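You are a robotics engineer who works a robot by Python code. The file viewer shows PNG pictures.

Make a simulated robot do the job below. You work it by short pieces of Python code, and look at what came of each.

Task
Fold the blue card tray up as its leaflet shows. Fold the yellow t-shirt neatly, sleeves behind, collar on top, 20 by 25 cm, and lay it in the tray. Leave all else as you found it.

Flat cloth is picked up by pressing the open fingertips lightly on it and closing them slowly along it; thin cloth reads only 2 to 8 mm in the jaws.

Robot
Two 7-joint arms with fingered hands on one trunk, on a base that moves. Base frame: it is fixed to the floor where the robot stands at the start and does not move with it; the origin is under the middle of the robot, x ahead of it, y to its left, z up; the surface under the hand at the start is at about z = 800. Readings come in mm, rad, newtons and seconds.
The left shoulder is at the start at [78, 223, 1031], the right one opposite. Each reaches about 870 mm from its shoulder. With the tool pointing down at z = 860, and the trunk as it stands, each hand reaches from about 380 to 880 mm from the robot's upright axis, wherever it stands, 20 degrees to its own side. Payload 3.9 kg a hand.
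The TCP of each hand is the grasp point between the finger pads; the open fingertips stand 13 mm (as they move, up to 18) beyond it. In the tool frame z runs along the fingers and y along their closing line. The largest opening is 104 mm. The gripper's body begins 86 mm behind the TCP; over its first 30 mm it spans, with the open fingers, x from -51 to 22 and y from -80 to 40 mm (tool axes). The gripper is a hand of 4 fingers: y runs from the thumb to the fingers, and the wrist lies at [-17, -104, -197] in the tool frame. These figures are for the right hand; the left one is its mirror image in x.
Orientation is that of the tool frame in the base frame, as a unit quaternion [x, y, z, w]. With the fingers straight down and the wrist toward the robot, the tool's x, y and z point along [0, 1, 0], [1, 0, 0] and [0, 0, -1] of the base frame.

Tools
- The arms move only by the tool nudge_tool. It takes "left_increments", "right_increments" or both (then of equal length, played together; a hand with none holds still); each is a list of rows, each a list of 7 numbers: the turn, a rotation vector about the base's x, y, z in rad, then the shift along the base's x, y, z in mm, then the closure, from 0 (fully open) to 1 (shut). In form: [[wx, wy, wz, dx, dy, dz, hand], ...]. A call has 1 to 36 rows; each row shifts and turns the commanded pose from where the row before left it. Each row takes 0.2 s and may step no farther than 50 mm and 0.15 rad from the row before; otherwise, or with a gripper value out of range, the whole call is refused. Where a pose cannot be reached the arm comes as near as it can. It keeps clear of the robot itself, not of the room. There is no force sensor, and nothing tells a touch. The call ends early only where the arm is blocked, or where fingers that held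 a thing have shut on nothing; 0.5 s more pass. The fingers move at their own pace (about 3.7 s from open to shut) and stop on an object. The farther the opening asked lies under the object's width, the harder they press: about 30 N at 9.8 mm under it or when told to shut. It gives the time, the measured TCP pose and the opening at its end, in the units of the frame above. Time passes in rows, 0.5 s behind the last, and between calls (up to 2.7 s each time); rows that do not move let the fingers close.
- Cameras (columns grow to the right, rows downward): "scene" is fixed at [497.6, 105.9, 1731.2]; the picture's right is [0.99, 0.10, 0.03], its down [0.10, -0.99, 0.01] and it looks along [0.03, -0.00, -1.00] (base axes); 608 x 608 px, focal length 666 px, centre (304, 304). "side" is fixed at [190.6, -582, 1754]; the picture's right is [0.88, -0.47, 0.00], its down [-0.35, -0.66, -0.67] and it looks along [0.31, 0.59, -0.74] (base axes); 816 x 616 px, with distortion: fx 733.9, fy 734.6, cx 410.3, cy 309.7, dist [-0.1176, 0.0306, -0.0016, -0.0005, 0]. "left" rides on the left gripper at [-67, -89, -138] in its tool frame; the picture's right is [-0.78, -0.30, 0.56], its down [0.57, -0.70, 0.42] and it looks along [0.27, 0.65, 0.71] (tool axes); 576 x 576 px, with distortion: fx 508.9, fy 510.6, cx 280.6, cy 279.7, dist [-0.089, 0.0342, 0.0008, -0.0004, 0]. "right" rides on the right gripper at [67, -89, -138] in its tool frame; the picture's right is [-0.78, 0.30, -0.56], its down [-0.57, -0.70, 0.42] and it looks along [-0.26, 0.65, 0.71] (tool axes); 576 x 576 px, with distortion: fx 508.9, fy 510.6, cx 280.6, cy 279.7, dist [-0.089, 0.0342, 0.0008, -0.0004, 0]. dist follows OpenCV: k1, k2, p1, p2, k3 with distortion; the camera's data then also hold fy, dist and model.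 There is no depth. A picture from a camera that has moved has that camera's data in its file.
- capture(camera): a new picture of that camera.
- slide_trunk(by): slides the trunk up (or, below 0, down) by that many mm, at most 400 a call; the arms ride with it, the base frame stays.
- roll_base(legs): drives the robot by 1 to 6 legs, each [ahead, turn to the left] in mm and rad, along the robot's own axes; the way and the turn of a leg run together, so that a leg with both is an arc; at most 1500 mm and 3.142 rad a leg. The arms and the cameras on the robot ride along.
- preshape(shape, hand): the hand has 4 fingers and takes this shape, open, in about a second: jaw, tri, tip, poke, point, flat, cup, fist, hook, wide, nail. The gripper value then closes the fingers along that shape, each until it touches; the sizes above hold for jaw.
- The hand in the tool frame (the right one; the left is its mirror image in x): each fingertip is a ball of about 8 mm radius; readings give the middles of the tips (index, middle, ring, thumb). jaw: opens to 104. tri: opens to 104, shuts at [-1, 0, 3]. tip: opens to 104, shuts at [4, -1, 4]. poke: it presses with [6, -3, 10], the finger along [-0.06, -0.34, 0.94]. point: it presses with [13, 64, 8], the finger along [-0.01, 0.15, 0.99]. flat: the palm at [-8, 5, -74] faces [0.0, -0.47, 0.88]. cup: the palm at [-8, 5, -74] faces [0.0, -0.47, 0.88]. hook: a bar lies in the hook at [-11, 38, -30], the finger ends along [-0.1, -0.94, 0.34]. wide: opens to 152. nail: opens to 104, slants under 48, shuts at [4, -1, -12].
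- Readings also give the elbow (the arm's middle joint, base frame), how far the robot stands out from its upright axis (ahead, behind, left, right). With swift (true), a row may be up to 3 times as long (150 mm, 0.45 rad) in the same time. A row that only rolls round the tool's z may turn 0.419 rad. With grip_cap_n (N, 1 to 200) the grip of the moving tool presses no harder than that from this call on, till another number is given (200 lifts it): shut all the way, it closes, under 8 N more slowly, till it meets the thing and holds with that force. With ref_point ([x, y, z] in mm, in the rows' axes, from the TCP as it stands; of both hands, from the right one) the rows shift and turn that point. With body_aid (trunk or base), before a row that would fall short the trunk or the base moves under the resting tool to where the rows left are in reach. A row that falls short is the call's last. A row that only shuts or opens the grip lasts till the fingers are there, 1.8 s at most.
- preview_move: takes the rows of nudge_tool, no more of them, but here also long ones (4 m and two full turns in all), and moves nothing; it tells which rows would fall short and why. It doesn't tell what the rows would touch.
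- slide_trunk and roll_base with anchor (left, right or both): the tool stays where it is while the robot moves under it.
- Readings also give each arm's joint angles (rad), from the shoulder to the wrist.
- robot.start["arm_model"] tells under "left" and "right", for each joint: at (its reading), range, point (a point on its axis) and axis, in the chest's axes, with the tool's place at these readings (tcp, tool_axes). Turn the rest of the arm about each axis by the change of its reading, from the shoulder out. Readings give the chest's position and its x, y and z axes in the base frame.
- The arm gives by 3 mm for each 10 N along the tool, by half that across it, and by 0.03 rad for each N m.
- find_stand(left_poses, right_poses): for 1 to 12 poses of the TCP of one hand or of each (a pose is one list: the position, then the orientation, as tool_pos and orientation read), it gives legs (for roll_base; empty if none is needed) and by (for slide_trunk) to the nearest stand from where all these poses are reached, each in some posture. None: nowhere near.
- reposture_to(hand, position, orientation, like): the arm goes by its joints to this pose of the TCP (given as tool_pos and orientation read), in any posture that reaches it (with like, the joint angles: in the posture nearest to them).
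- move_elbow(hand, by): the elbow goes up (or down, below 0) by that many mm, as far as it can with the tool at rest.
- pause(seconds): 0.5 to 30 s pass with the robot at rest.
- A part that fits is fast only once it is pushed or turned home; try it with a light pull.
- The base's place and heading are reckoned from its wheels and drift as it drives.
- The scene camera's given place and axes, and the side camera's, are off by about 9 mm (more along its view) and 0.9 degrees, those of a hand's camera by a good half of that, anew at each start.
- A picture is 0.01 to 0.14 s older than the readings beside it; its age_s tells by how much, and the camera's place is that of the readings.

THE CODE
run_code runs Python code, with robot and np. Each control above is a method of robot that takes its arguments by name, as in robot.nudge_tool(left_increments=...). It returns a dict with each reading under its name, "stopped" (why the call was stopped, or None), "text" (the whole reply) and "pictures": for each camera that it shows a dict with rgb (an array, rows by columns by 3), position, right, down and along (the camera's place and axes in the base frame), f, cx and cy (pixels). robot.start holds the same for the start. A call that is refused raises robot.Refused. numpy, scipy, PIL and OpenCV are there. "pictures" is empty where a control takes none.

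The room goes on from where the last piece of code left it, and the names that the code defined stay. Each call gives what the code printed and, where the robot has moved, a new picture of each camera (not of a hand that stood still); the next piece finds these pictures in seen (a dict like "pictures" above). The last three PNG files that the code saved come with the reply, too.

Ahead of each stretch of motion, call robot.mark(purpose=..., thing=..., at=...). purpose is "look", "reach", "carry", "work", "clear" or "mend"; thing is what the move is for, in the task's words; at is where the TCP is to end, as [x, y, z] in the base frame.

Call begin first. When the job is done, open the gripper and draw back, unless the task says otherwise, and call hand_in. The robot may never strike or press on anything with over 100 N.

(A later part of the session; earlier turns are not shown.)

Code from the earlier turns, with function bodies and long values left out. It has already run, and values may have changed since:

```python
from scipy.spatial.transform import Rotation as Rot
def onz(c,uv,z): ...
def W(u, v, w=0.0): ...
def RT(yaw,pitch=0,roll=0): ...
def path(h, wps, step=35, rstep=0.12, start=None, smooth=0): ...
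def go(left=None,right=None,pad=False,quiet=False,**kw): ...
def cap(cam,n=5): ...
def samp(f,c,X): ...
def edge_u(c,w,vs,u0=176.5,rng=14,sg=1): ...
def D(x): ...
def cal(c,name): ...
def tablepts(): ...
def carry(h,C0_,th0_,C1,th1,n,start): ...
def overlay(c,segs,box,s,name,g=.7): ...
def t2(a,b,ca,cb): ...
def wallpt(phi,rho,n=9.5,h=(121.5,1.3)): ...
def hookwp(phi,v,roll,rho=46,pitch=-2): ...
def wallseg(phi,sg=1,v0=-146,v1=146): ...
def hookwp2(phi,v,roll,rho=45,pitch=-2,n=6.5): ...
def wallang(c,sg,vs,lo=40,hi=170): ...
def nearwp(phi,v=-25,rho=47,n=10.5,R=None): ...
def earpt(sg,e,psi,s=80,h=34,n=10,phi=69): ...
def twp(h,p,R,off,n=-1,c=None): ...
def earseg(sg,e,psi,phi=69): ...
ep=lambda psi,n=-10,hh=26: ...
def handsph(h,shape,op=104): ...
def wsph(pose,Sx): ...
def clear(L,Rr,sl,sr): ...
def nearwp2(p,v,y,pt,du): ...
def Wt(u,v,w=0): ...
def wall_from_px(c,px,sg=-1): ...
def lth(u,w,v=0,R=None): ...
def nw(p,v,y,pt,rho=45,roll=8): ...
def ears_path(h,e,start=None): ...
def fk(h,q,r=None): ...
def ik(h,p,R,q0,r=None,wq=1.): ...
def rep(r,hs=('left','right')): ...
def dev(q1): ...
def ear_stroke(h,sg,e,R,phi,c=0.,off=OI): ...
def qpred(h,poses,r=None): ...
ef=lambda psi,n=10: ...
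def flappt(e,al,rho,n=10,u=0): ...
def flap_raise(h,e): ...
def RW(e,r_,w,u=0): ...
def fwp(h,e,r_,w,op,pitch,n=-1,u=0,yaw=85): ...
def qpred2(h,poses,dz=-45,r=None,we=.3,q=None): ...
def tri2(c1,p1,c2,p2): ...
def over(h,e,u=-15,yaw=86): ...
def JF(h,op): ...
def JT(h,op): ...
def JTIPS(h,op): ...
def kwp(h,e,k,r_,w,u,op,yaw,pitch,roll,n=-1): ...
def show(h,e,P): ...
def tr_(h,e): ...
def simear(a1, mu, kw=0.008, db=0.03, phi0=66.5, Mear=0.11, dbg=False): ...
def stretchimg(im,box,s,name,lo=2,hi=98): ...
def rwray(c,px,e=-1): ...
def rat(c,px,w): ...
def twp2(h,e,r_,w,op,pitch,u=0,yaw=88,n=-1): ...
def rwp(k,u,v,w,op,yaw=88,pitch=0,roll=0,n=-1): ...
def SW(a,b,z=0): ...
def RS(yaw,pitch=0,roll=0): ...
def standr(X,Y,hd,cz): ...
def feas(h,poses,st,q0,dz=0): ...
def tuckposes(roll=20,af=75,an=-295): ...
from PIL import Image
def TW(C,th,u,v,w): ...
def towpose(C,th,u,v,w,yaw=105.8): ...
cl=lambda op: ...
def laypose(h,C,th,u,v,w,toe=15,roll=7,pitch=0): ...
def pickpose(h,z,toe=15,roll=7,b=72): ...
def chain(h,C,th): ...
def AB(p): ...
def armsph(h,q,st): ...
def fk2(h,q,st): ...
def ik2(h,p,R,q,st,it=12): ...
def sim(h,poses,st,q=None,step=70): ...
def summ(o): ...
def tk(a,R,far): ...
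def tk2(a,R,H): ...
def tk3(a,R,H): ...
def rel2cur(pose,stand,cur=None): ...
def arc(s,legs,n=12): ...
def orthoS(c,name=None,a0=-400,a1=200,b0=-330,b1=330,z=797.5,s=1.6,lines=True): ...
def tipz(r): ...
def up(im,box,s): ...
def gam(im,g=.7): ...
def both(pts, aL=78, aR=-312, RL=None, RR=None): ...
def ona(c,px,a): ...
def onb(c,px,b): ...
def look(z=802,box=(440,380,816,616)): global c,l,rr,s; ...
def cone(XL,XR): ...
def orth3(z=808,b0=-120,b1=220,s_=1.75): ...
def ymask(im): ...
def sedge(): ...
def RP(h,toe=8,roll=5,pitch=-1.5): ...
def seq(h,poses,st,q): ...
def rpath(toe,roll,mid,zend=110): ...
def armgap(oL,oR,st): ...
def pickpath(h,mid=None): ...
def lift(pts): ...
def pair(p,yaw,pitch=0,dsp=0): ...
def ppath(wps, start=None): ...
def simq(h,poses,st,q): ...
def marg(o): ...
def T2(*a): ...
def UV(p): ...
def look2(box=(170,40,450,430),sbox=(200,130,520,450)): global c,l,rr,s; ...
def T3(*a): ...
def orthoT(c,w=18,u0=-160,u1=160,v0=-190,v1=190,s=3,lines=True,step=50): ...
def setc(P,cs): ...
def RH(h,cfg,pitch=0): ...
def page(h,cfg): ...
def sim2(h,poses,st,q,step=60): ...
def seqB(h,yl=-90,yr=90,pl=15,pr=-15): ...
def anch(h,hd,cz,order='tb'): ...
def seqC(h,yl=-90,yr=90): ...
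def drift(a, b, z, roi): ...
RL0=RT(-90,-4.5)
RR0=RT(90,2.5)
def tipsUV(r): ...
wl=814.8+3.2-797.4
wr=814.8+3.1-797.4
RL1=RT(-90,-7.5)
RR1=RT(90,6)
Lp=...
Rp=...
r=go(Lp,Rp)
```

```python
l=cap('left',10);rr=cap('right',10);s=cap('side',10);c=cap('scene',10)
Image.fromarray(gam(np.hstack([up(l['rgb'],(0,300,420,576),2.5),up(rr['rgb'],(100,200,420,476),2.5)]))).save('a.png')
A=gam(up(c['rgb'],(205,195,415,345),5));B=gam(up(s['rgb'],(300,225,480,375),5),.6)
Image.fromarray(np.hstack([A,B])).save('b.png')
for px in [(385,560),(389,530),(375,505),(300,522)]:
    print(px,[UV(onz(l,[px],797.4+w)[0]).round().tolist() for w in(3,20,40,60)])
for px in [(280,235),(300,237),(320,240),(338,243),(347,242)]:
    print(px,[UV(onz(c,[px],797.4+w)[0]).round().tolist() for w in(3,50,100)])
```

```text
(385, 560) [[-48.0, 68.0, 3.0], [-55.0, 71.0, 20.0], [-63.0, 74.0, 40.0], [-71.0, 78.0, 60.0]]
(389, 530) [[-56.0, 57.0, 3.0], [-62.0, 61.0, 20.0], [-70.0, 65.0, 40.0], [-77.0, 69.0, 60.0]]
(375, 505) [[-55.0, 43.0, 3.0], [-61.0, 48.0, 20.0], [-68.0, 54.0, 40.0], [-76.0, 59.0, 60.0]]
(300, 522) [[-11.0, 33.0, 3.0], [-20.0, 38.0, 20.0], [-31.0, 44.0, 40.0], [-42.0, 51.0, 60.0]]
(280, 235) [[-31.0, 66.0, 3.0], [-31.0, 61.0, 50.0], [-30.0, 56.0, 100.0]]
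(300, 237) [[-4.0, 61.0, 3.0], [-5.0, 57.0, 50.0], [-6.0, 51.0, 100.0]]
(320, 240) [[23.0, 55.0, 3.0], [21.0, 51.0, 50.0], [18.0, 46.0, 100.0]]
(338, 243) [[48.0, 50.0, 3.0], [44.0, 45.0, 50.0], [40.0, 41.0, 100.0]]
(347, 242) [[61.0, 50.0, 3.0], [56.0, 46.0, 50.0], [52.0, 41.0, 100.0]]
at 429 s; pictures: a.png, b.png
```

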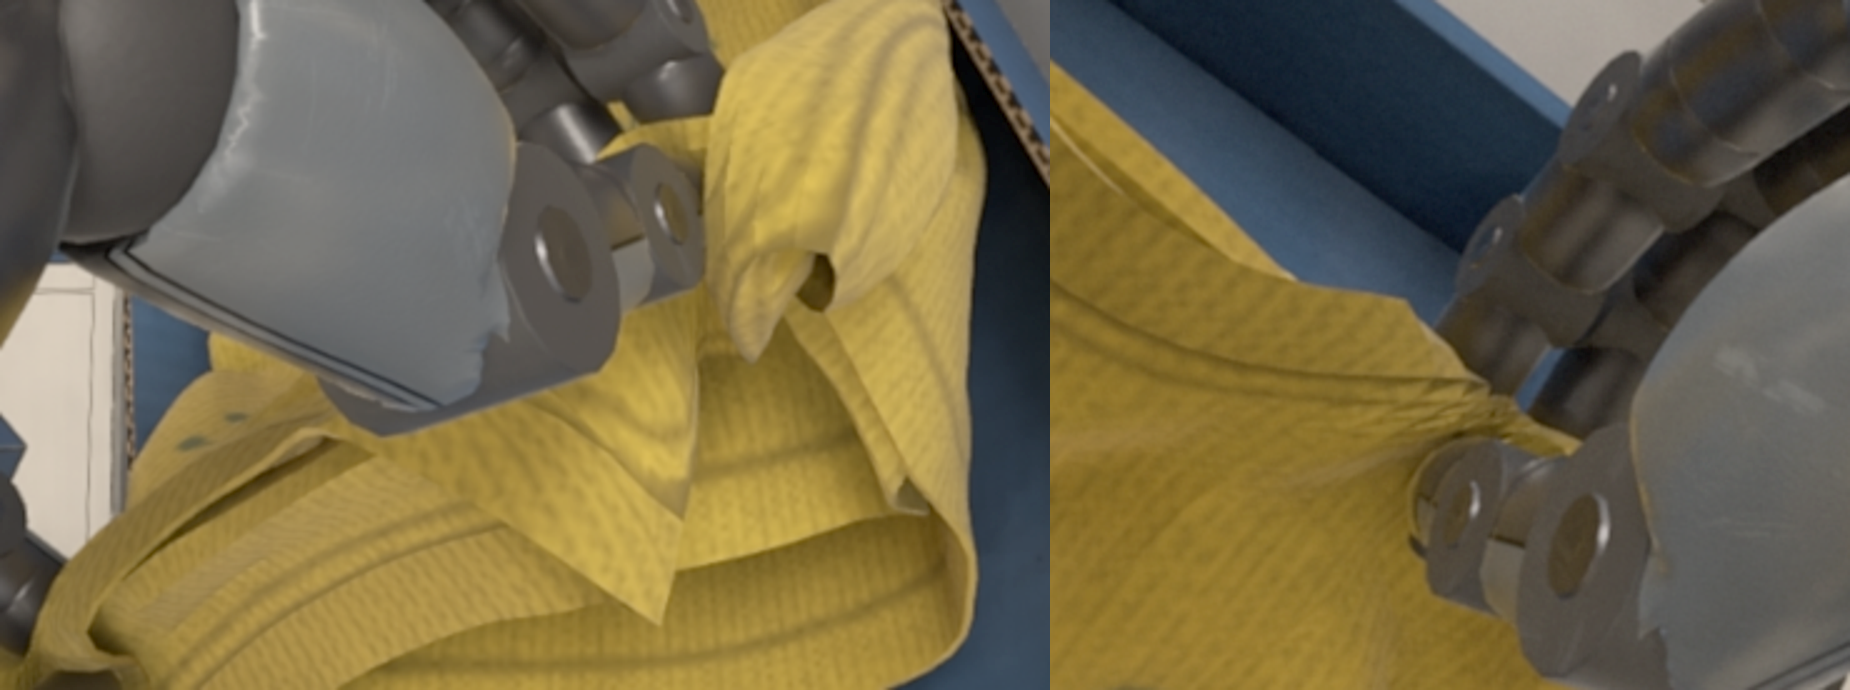

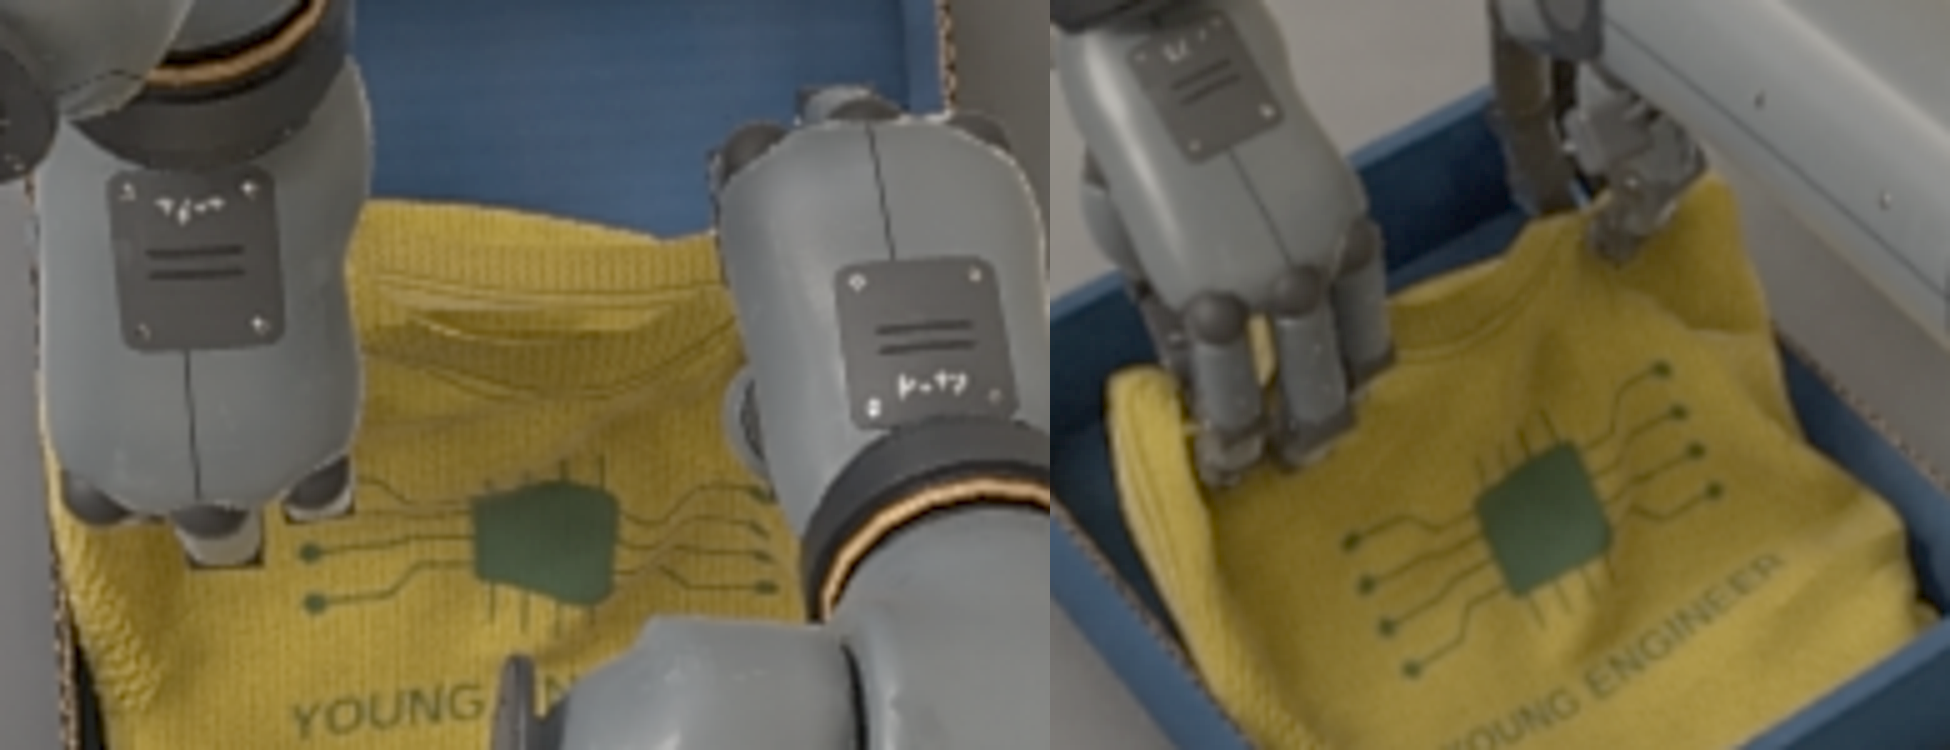

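```python
robot.mark(purpose='mend',thing='yellow t-shirt: lay the caught hem corner back down',at=W(70,60,21).round().tolist())
Lp=path('left',[(W(-79,40,95),RT(-90,-2),None,-2),(W(-78,50,76),RT(-90,-2),None,-2),(W(-73,50,64),RT(-90,-2),None,-2),(W(-71,48,62),RT(-90,-2),None,-2)])
Rp=path('right',[(W(68,42,90),RT(90,2),None,-2),(W(66,58,58),RT(90,3),None,-2),(W(68,62,33),RT(90,3),None,-2),(W(70,60,21),RT(90,3),None,-2)])
r=go(Lp,Rp);tipsUV(r);look2()
```

```text
left [447.6, 163.9, 860.0] err [-1.1 -0.9  0.6] [0.007 0.001 0.002] open 4.1 q [1.24, 1.16, -1.4, 1.74, 2.23, -1.06, -1.36] elbow [126.0, 310.0, 1184.1]
right [586.8, 194.4, 819.6] err [-0.1 -0.6  1.2] [0.002 0.002 0.002] open 12.6 q [1.39, 0.32, -1.51, 1.05, 1.72, -0.7, -0.31] elbow [502.9, -211.9, 1132.0]
t 431.1 stopped None chest [72.6, -204.9, 1172.0] []
left tips u,v,z [[-80.7, 35.8, 856.1], [-61.4, 36.5, 856.4], [-43.2, 42.2, 860.1], [-72.3, 50.9, 860.2]]
right tips u,v,z [[61.5, 70.3, 816.9], [81.1, 71.5, 815.4], [99.7, 67.3, 817.9], [69.5, 51.6, 820.0]]
at 432 s; pictures: scene, right, left, side, a.png, b.png
```

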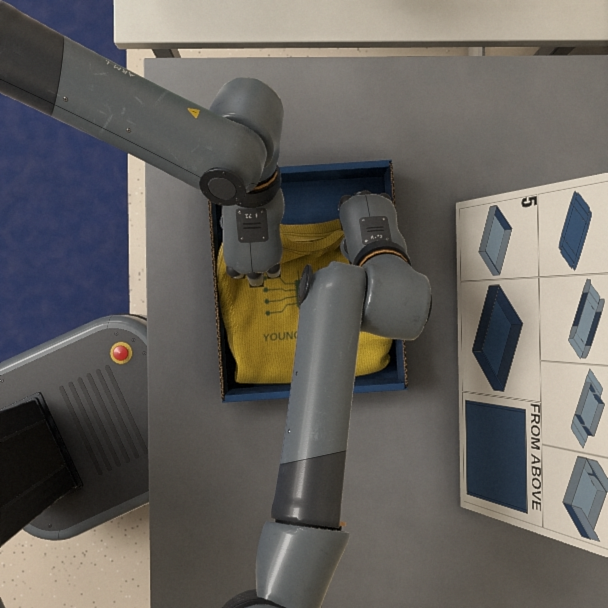

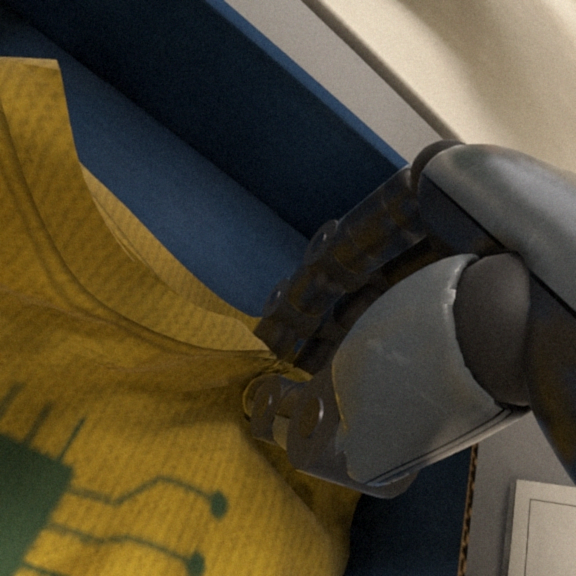

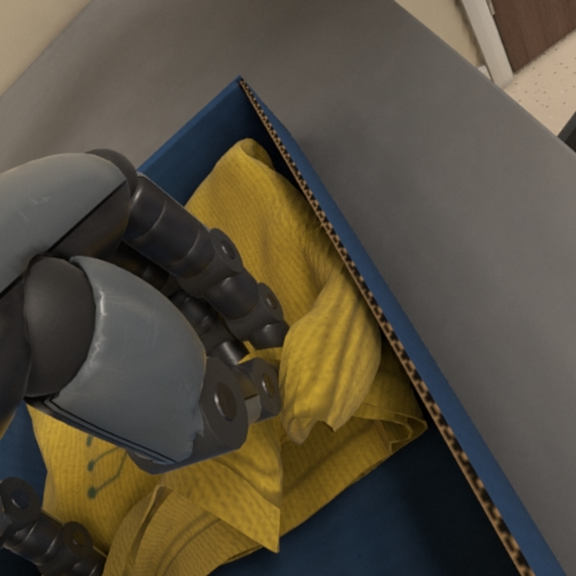

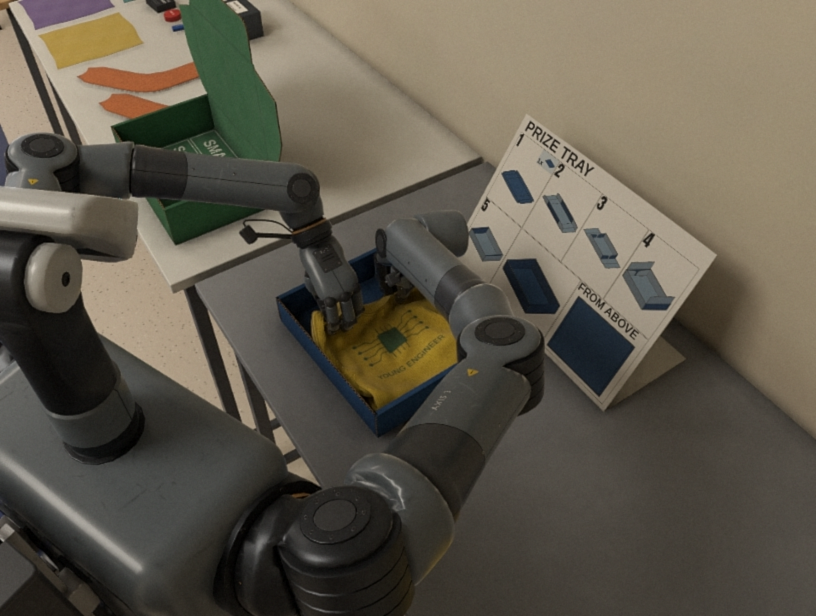

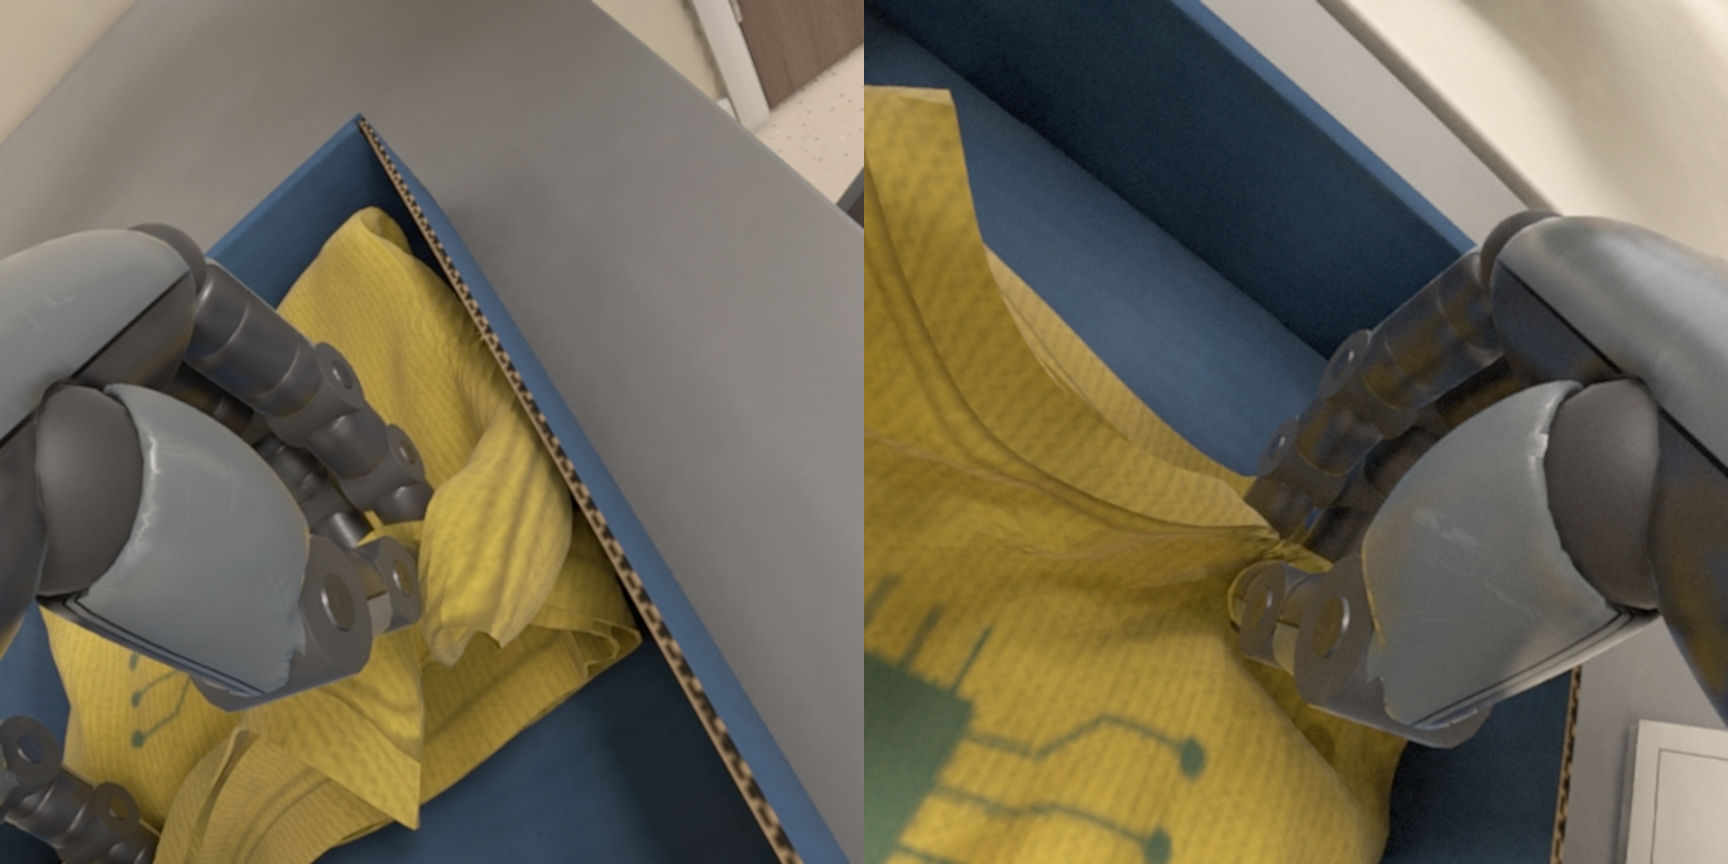

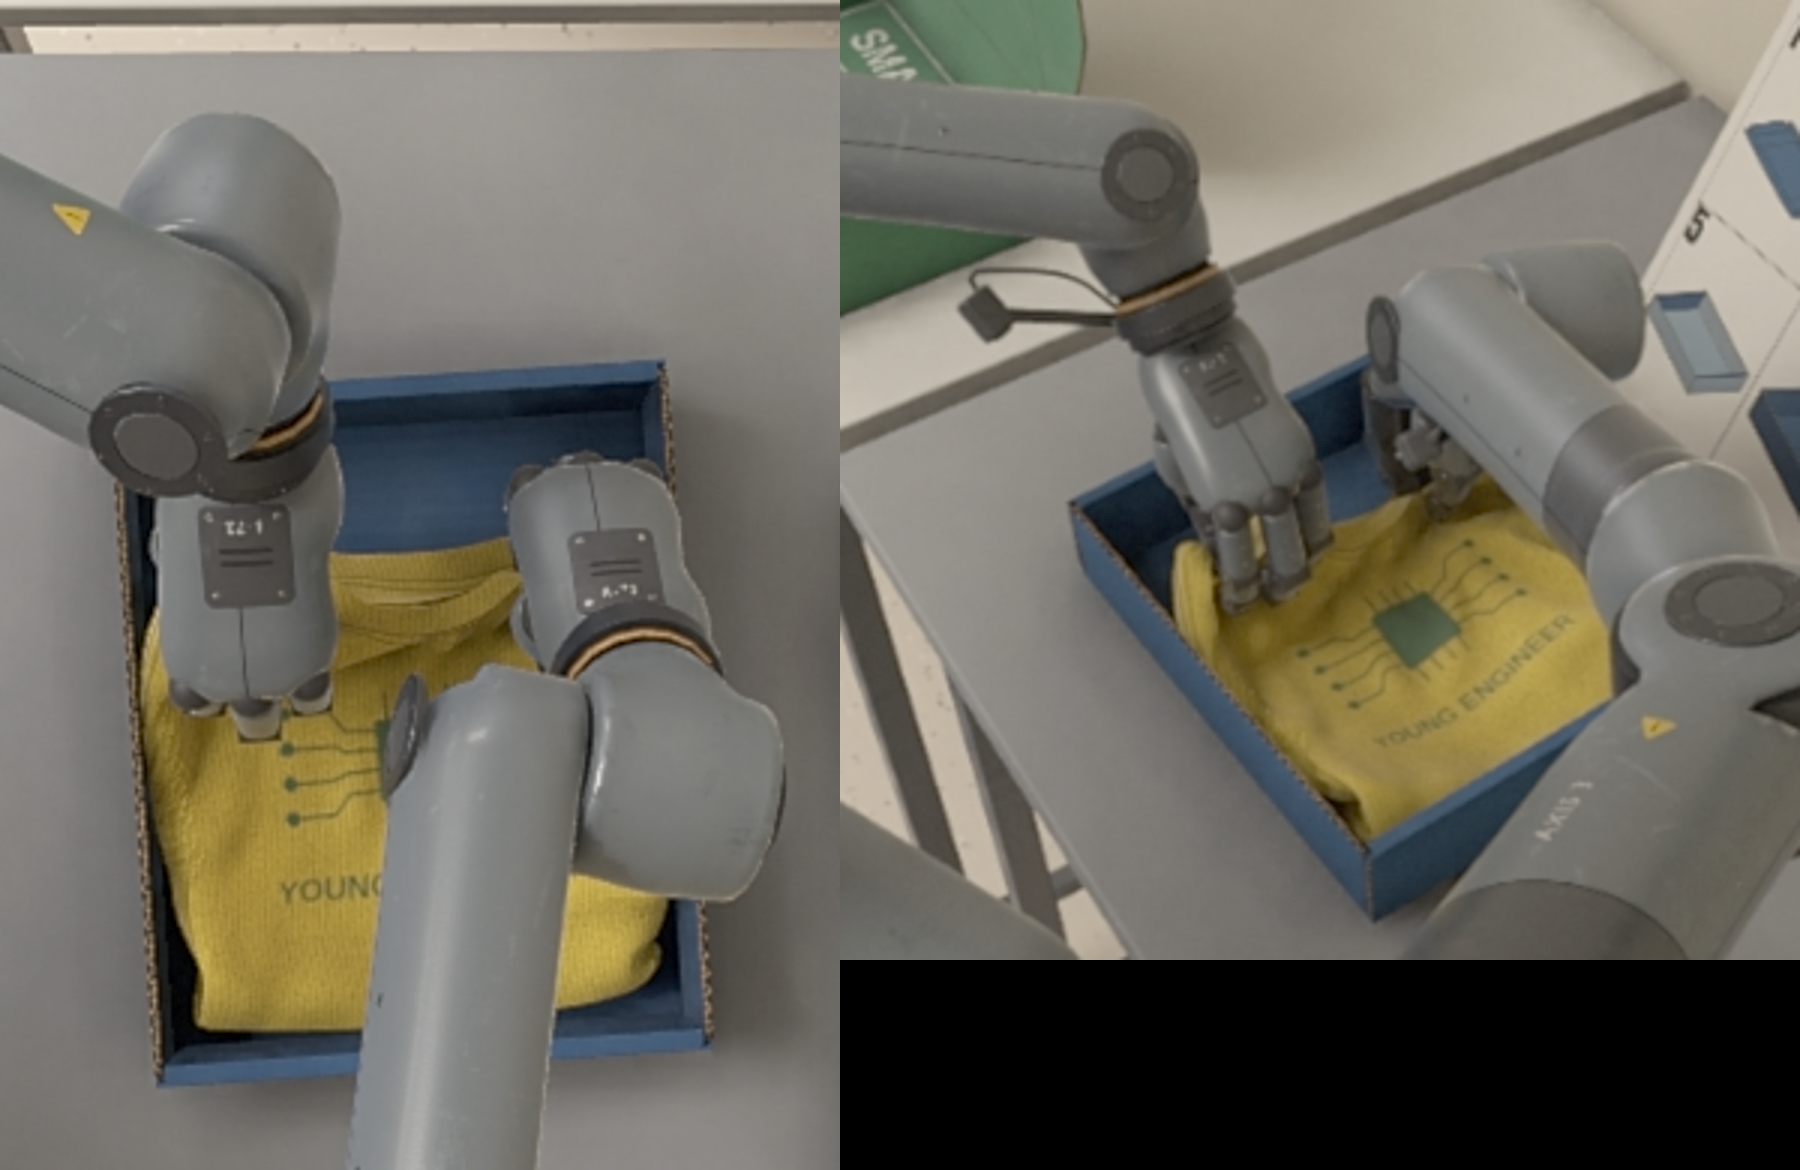

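```python
Rp=path('right',[(W(70,60,20),RT(90,4),cl(16),-1),(W(70,62,19.5),RT(90,5),cl(44),-6),(W(70,70,38),RT(90,4),cl(36),-2)])
r=go(None,Rp);tipsUV(r);look2()
A=orthoT(l,4,-130,70,-20,160,4,step=20);B=orthoT(rr,12,-50,150,-20,160,4,step=20)
Image.fromarray(gam(np.hstack([A,B]))).save('c.png')
```

```text
right [585.6, 203.7, 835.1] err [-0.  -1.2 -0.3] [-0.002  0.     0.002] open 34.9 q [1.42, 0.29, -1.49, 1.01, 1.72, -0.75, -0.3] elbow [498.1, -200.8, 1138.0]
t 434.8 stopped None chest [73.0, -204.6, 1171.9] []
left tips u,v,z [[-80.4, 35.9, 856.1], [-61.1, 36.5, 856.4], [-42.9, 42.3, 860.1], [-72.0, 51.0, 860.2]]
right tips u,v,z [[61.0, 93.6, 829.3], [80.6, 92.8, 828.4], [101.2, 93.8, 832.1], [69.2, 42.7, 834.2]]
at 435 s; pictures: scene, right, side, a.png, b.png, c.png
```

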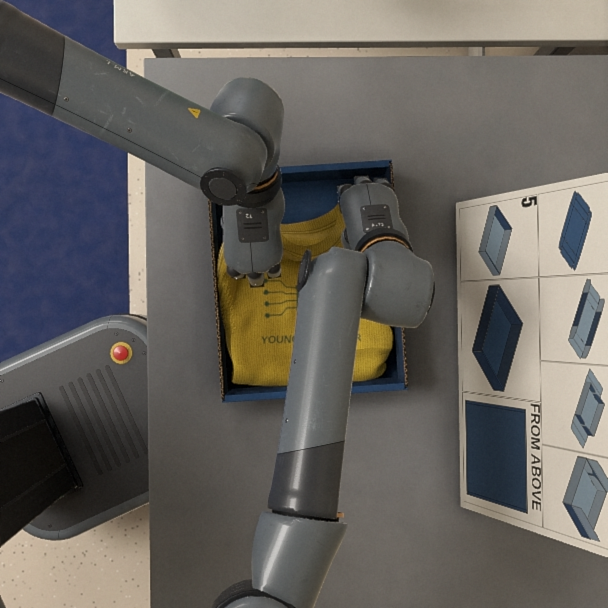

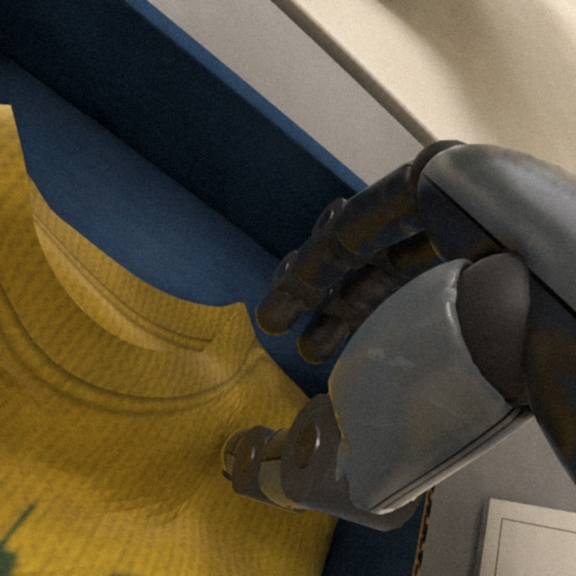

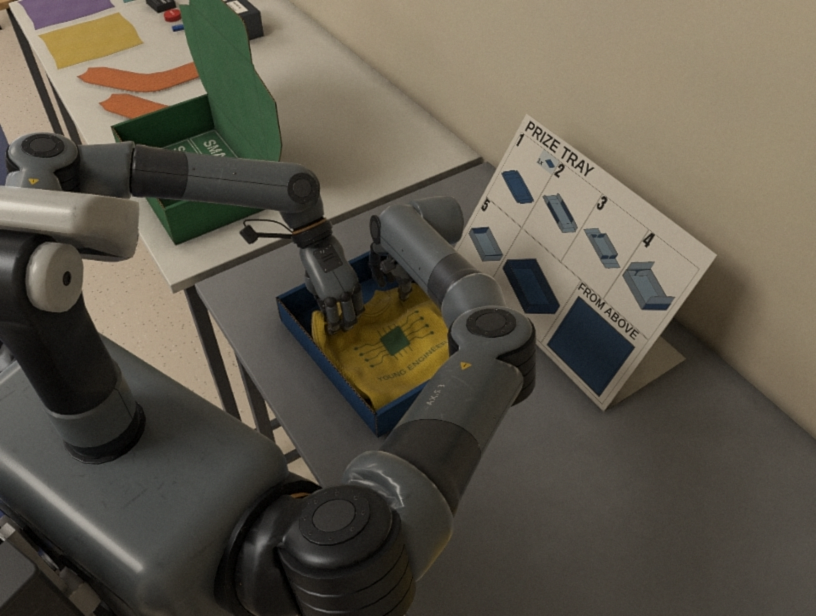

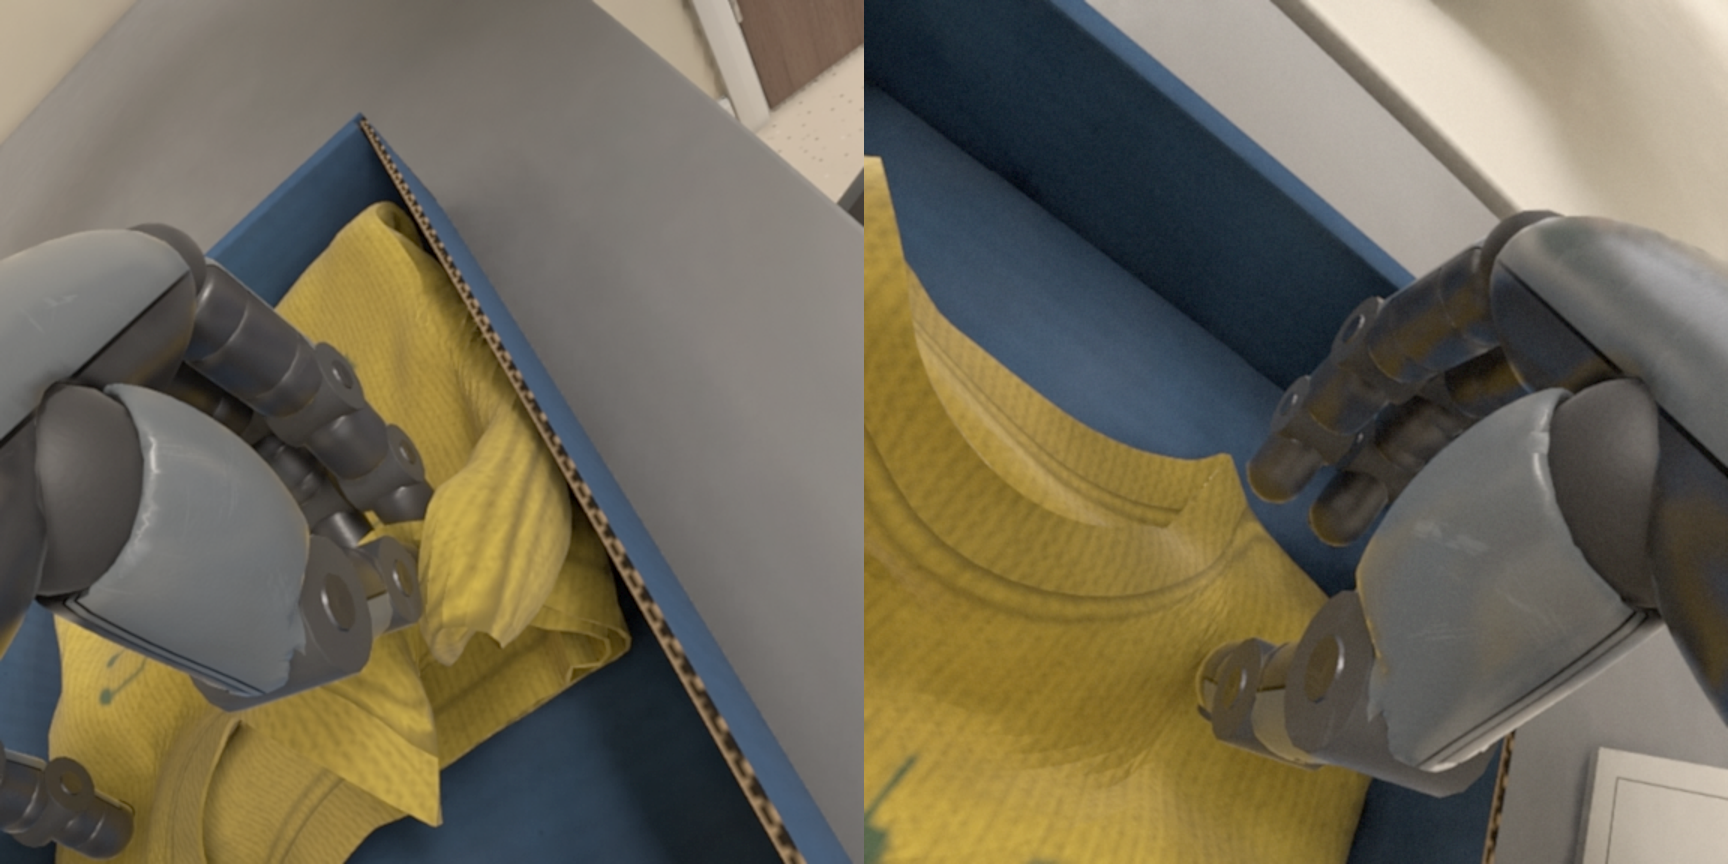

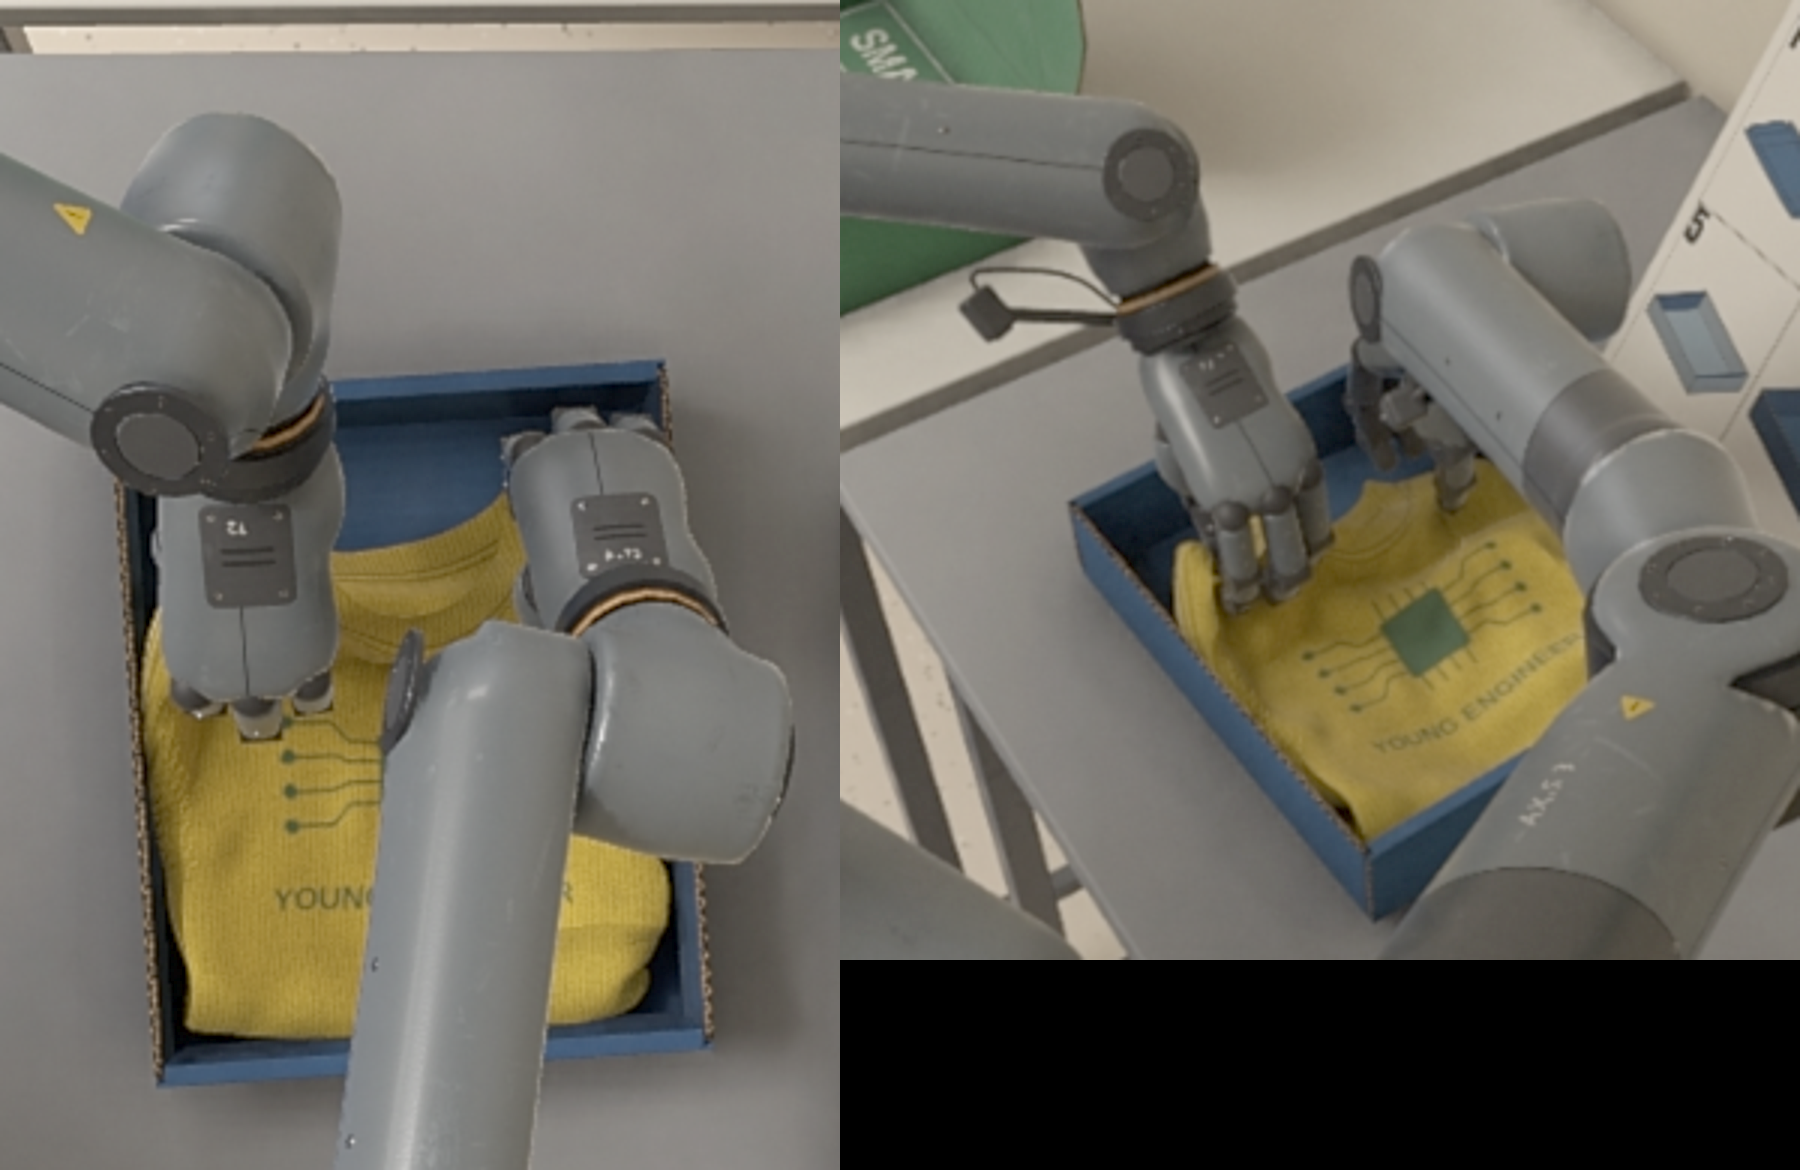

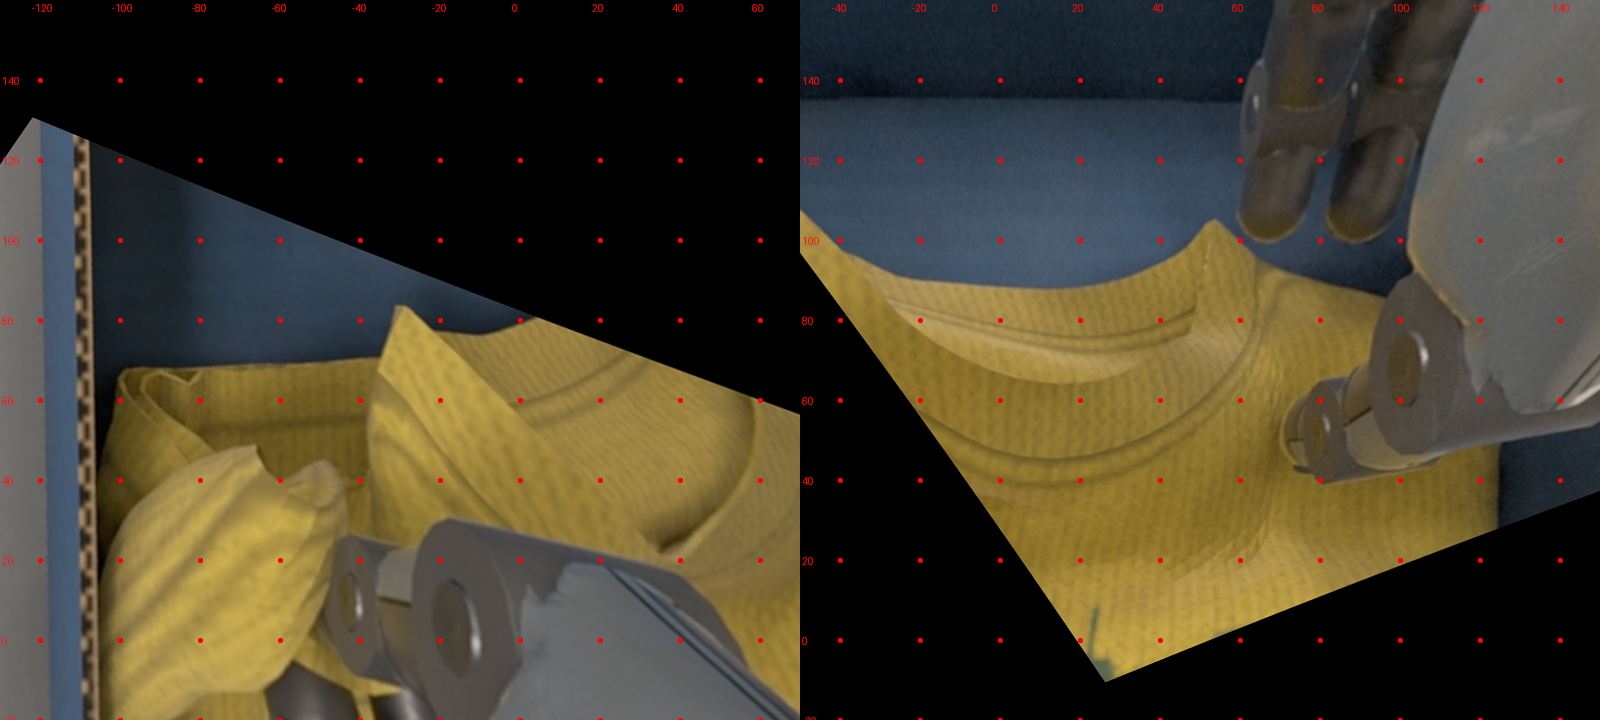

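```python
robot.mark(purpose='mend',thing='yellow t-shirt: pinch the right shoulder clear of the hem',at=W(68,84,18).round().tolist())
def mid_at(h,R,op,uv,z,k=1):
    off=JTIPS(h,op)[k];p=W(uv[0],uv[1],z-797.4);return p-R@off
R10=RT(90,10)
Rp=path('right',[(mid_at('right',R10,28,(76,82),820),R10,cl(28),-2),(mid_at('right',R10,28,(76,83),808.5),None,None,-2),(mid_at('right',R10,28,(80,106),808.5),None,None,-4)])
r=go(None,Rp);tipsUV(r);look2()
A=orthoT(l,4,-130,70,-20,160,4,step=20);B=orthoT(rr,8,-50,150,-20,160,4,step=20)
Image.fromarray(gam(np.hstack([A,B]))).save('c.png')
```

```text
right [582.7, 218.5, 817.4] err [-0.3 -1.7  1.2] [-0.    -0.     0.002] open 18.5 q [1.43, 0.04, -1.44, 0.63, 1.75, -0.89, -0.44] elbow [451.0, -148.0, 1123.8]
t 436.9 stopped None chest [72.4, -205.0, 1172.0] []
left tips u,v,z [[-80.8, 35.4, 856.6], [-61.5, 36.0, 856.9], [-43.3, 41.8, 860.6], [-72.5, 50.6, 860.6]]
right tips u,v,z [[60.2, 98.6, 810.4], [79.5, 98.6, 811.6], [98.8, 95.6, 813.9], [69.4, 64.6, 817.6]]
at 437 s; pictures: scene, right, side, a.png, b.png, c.png
```

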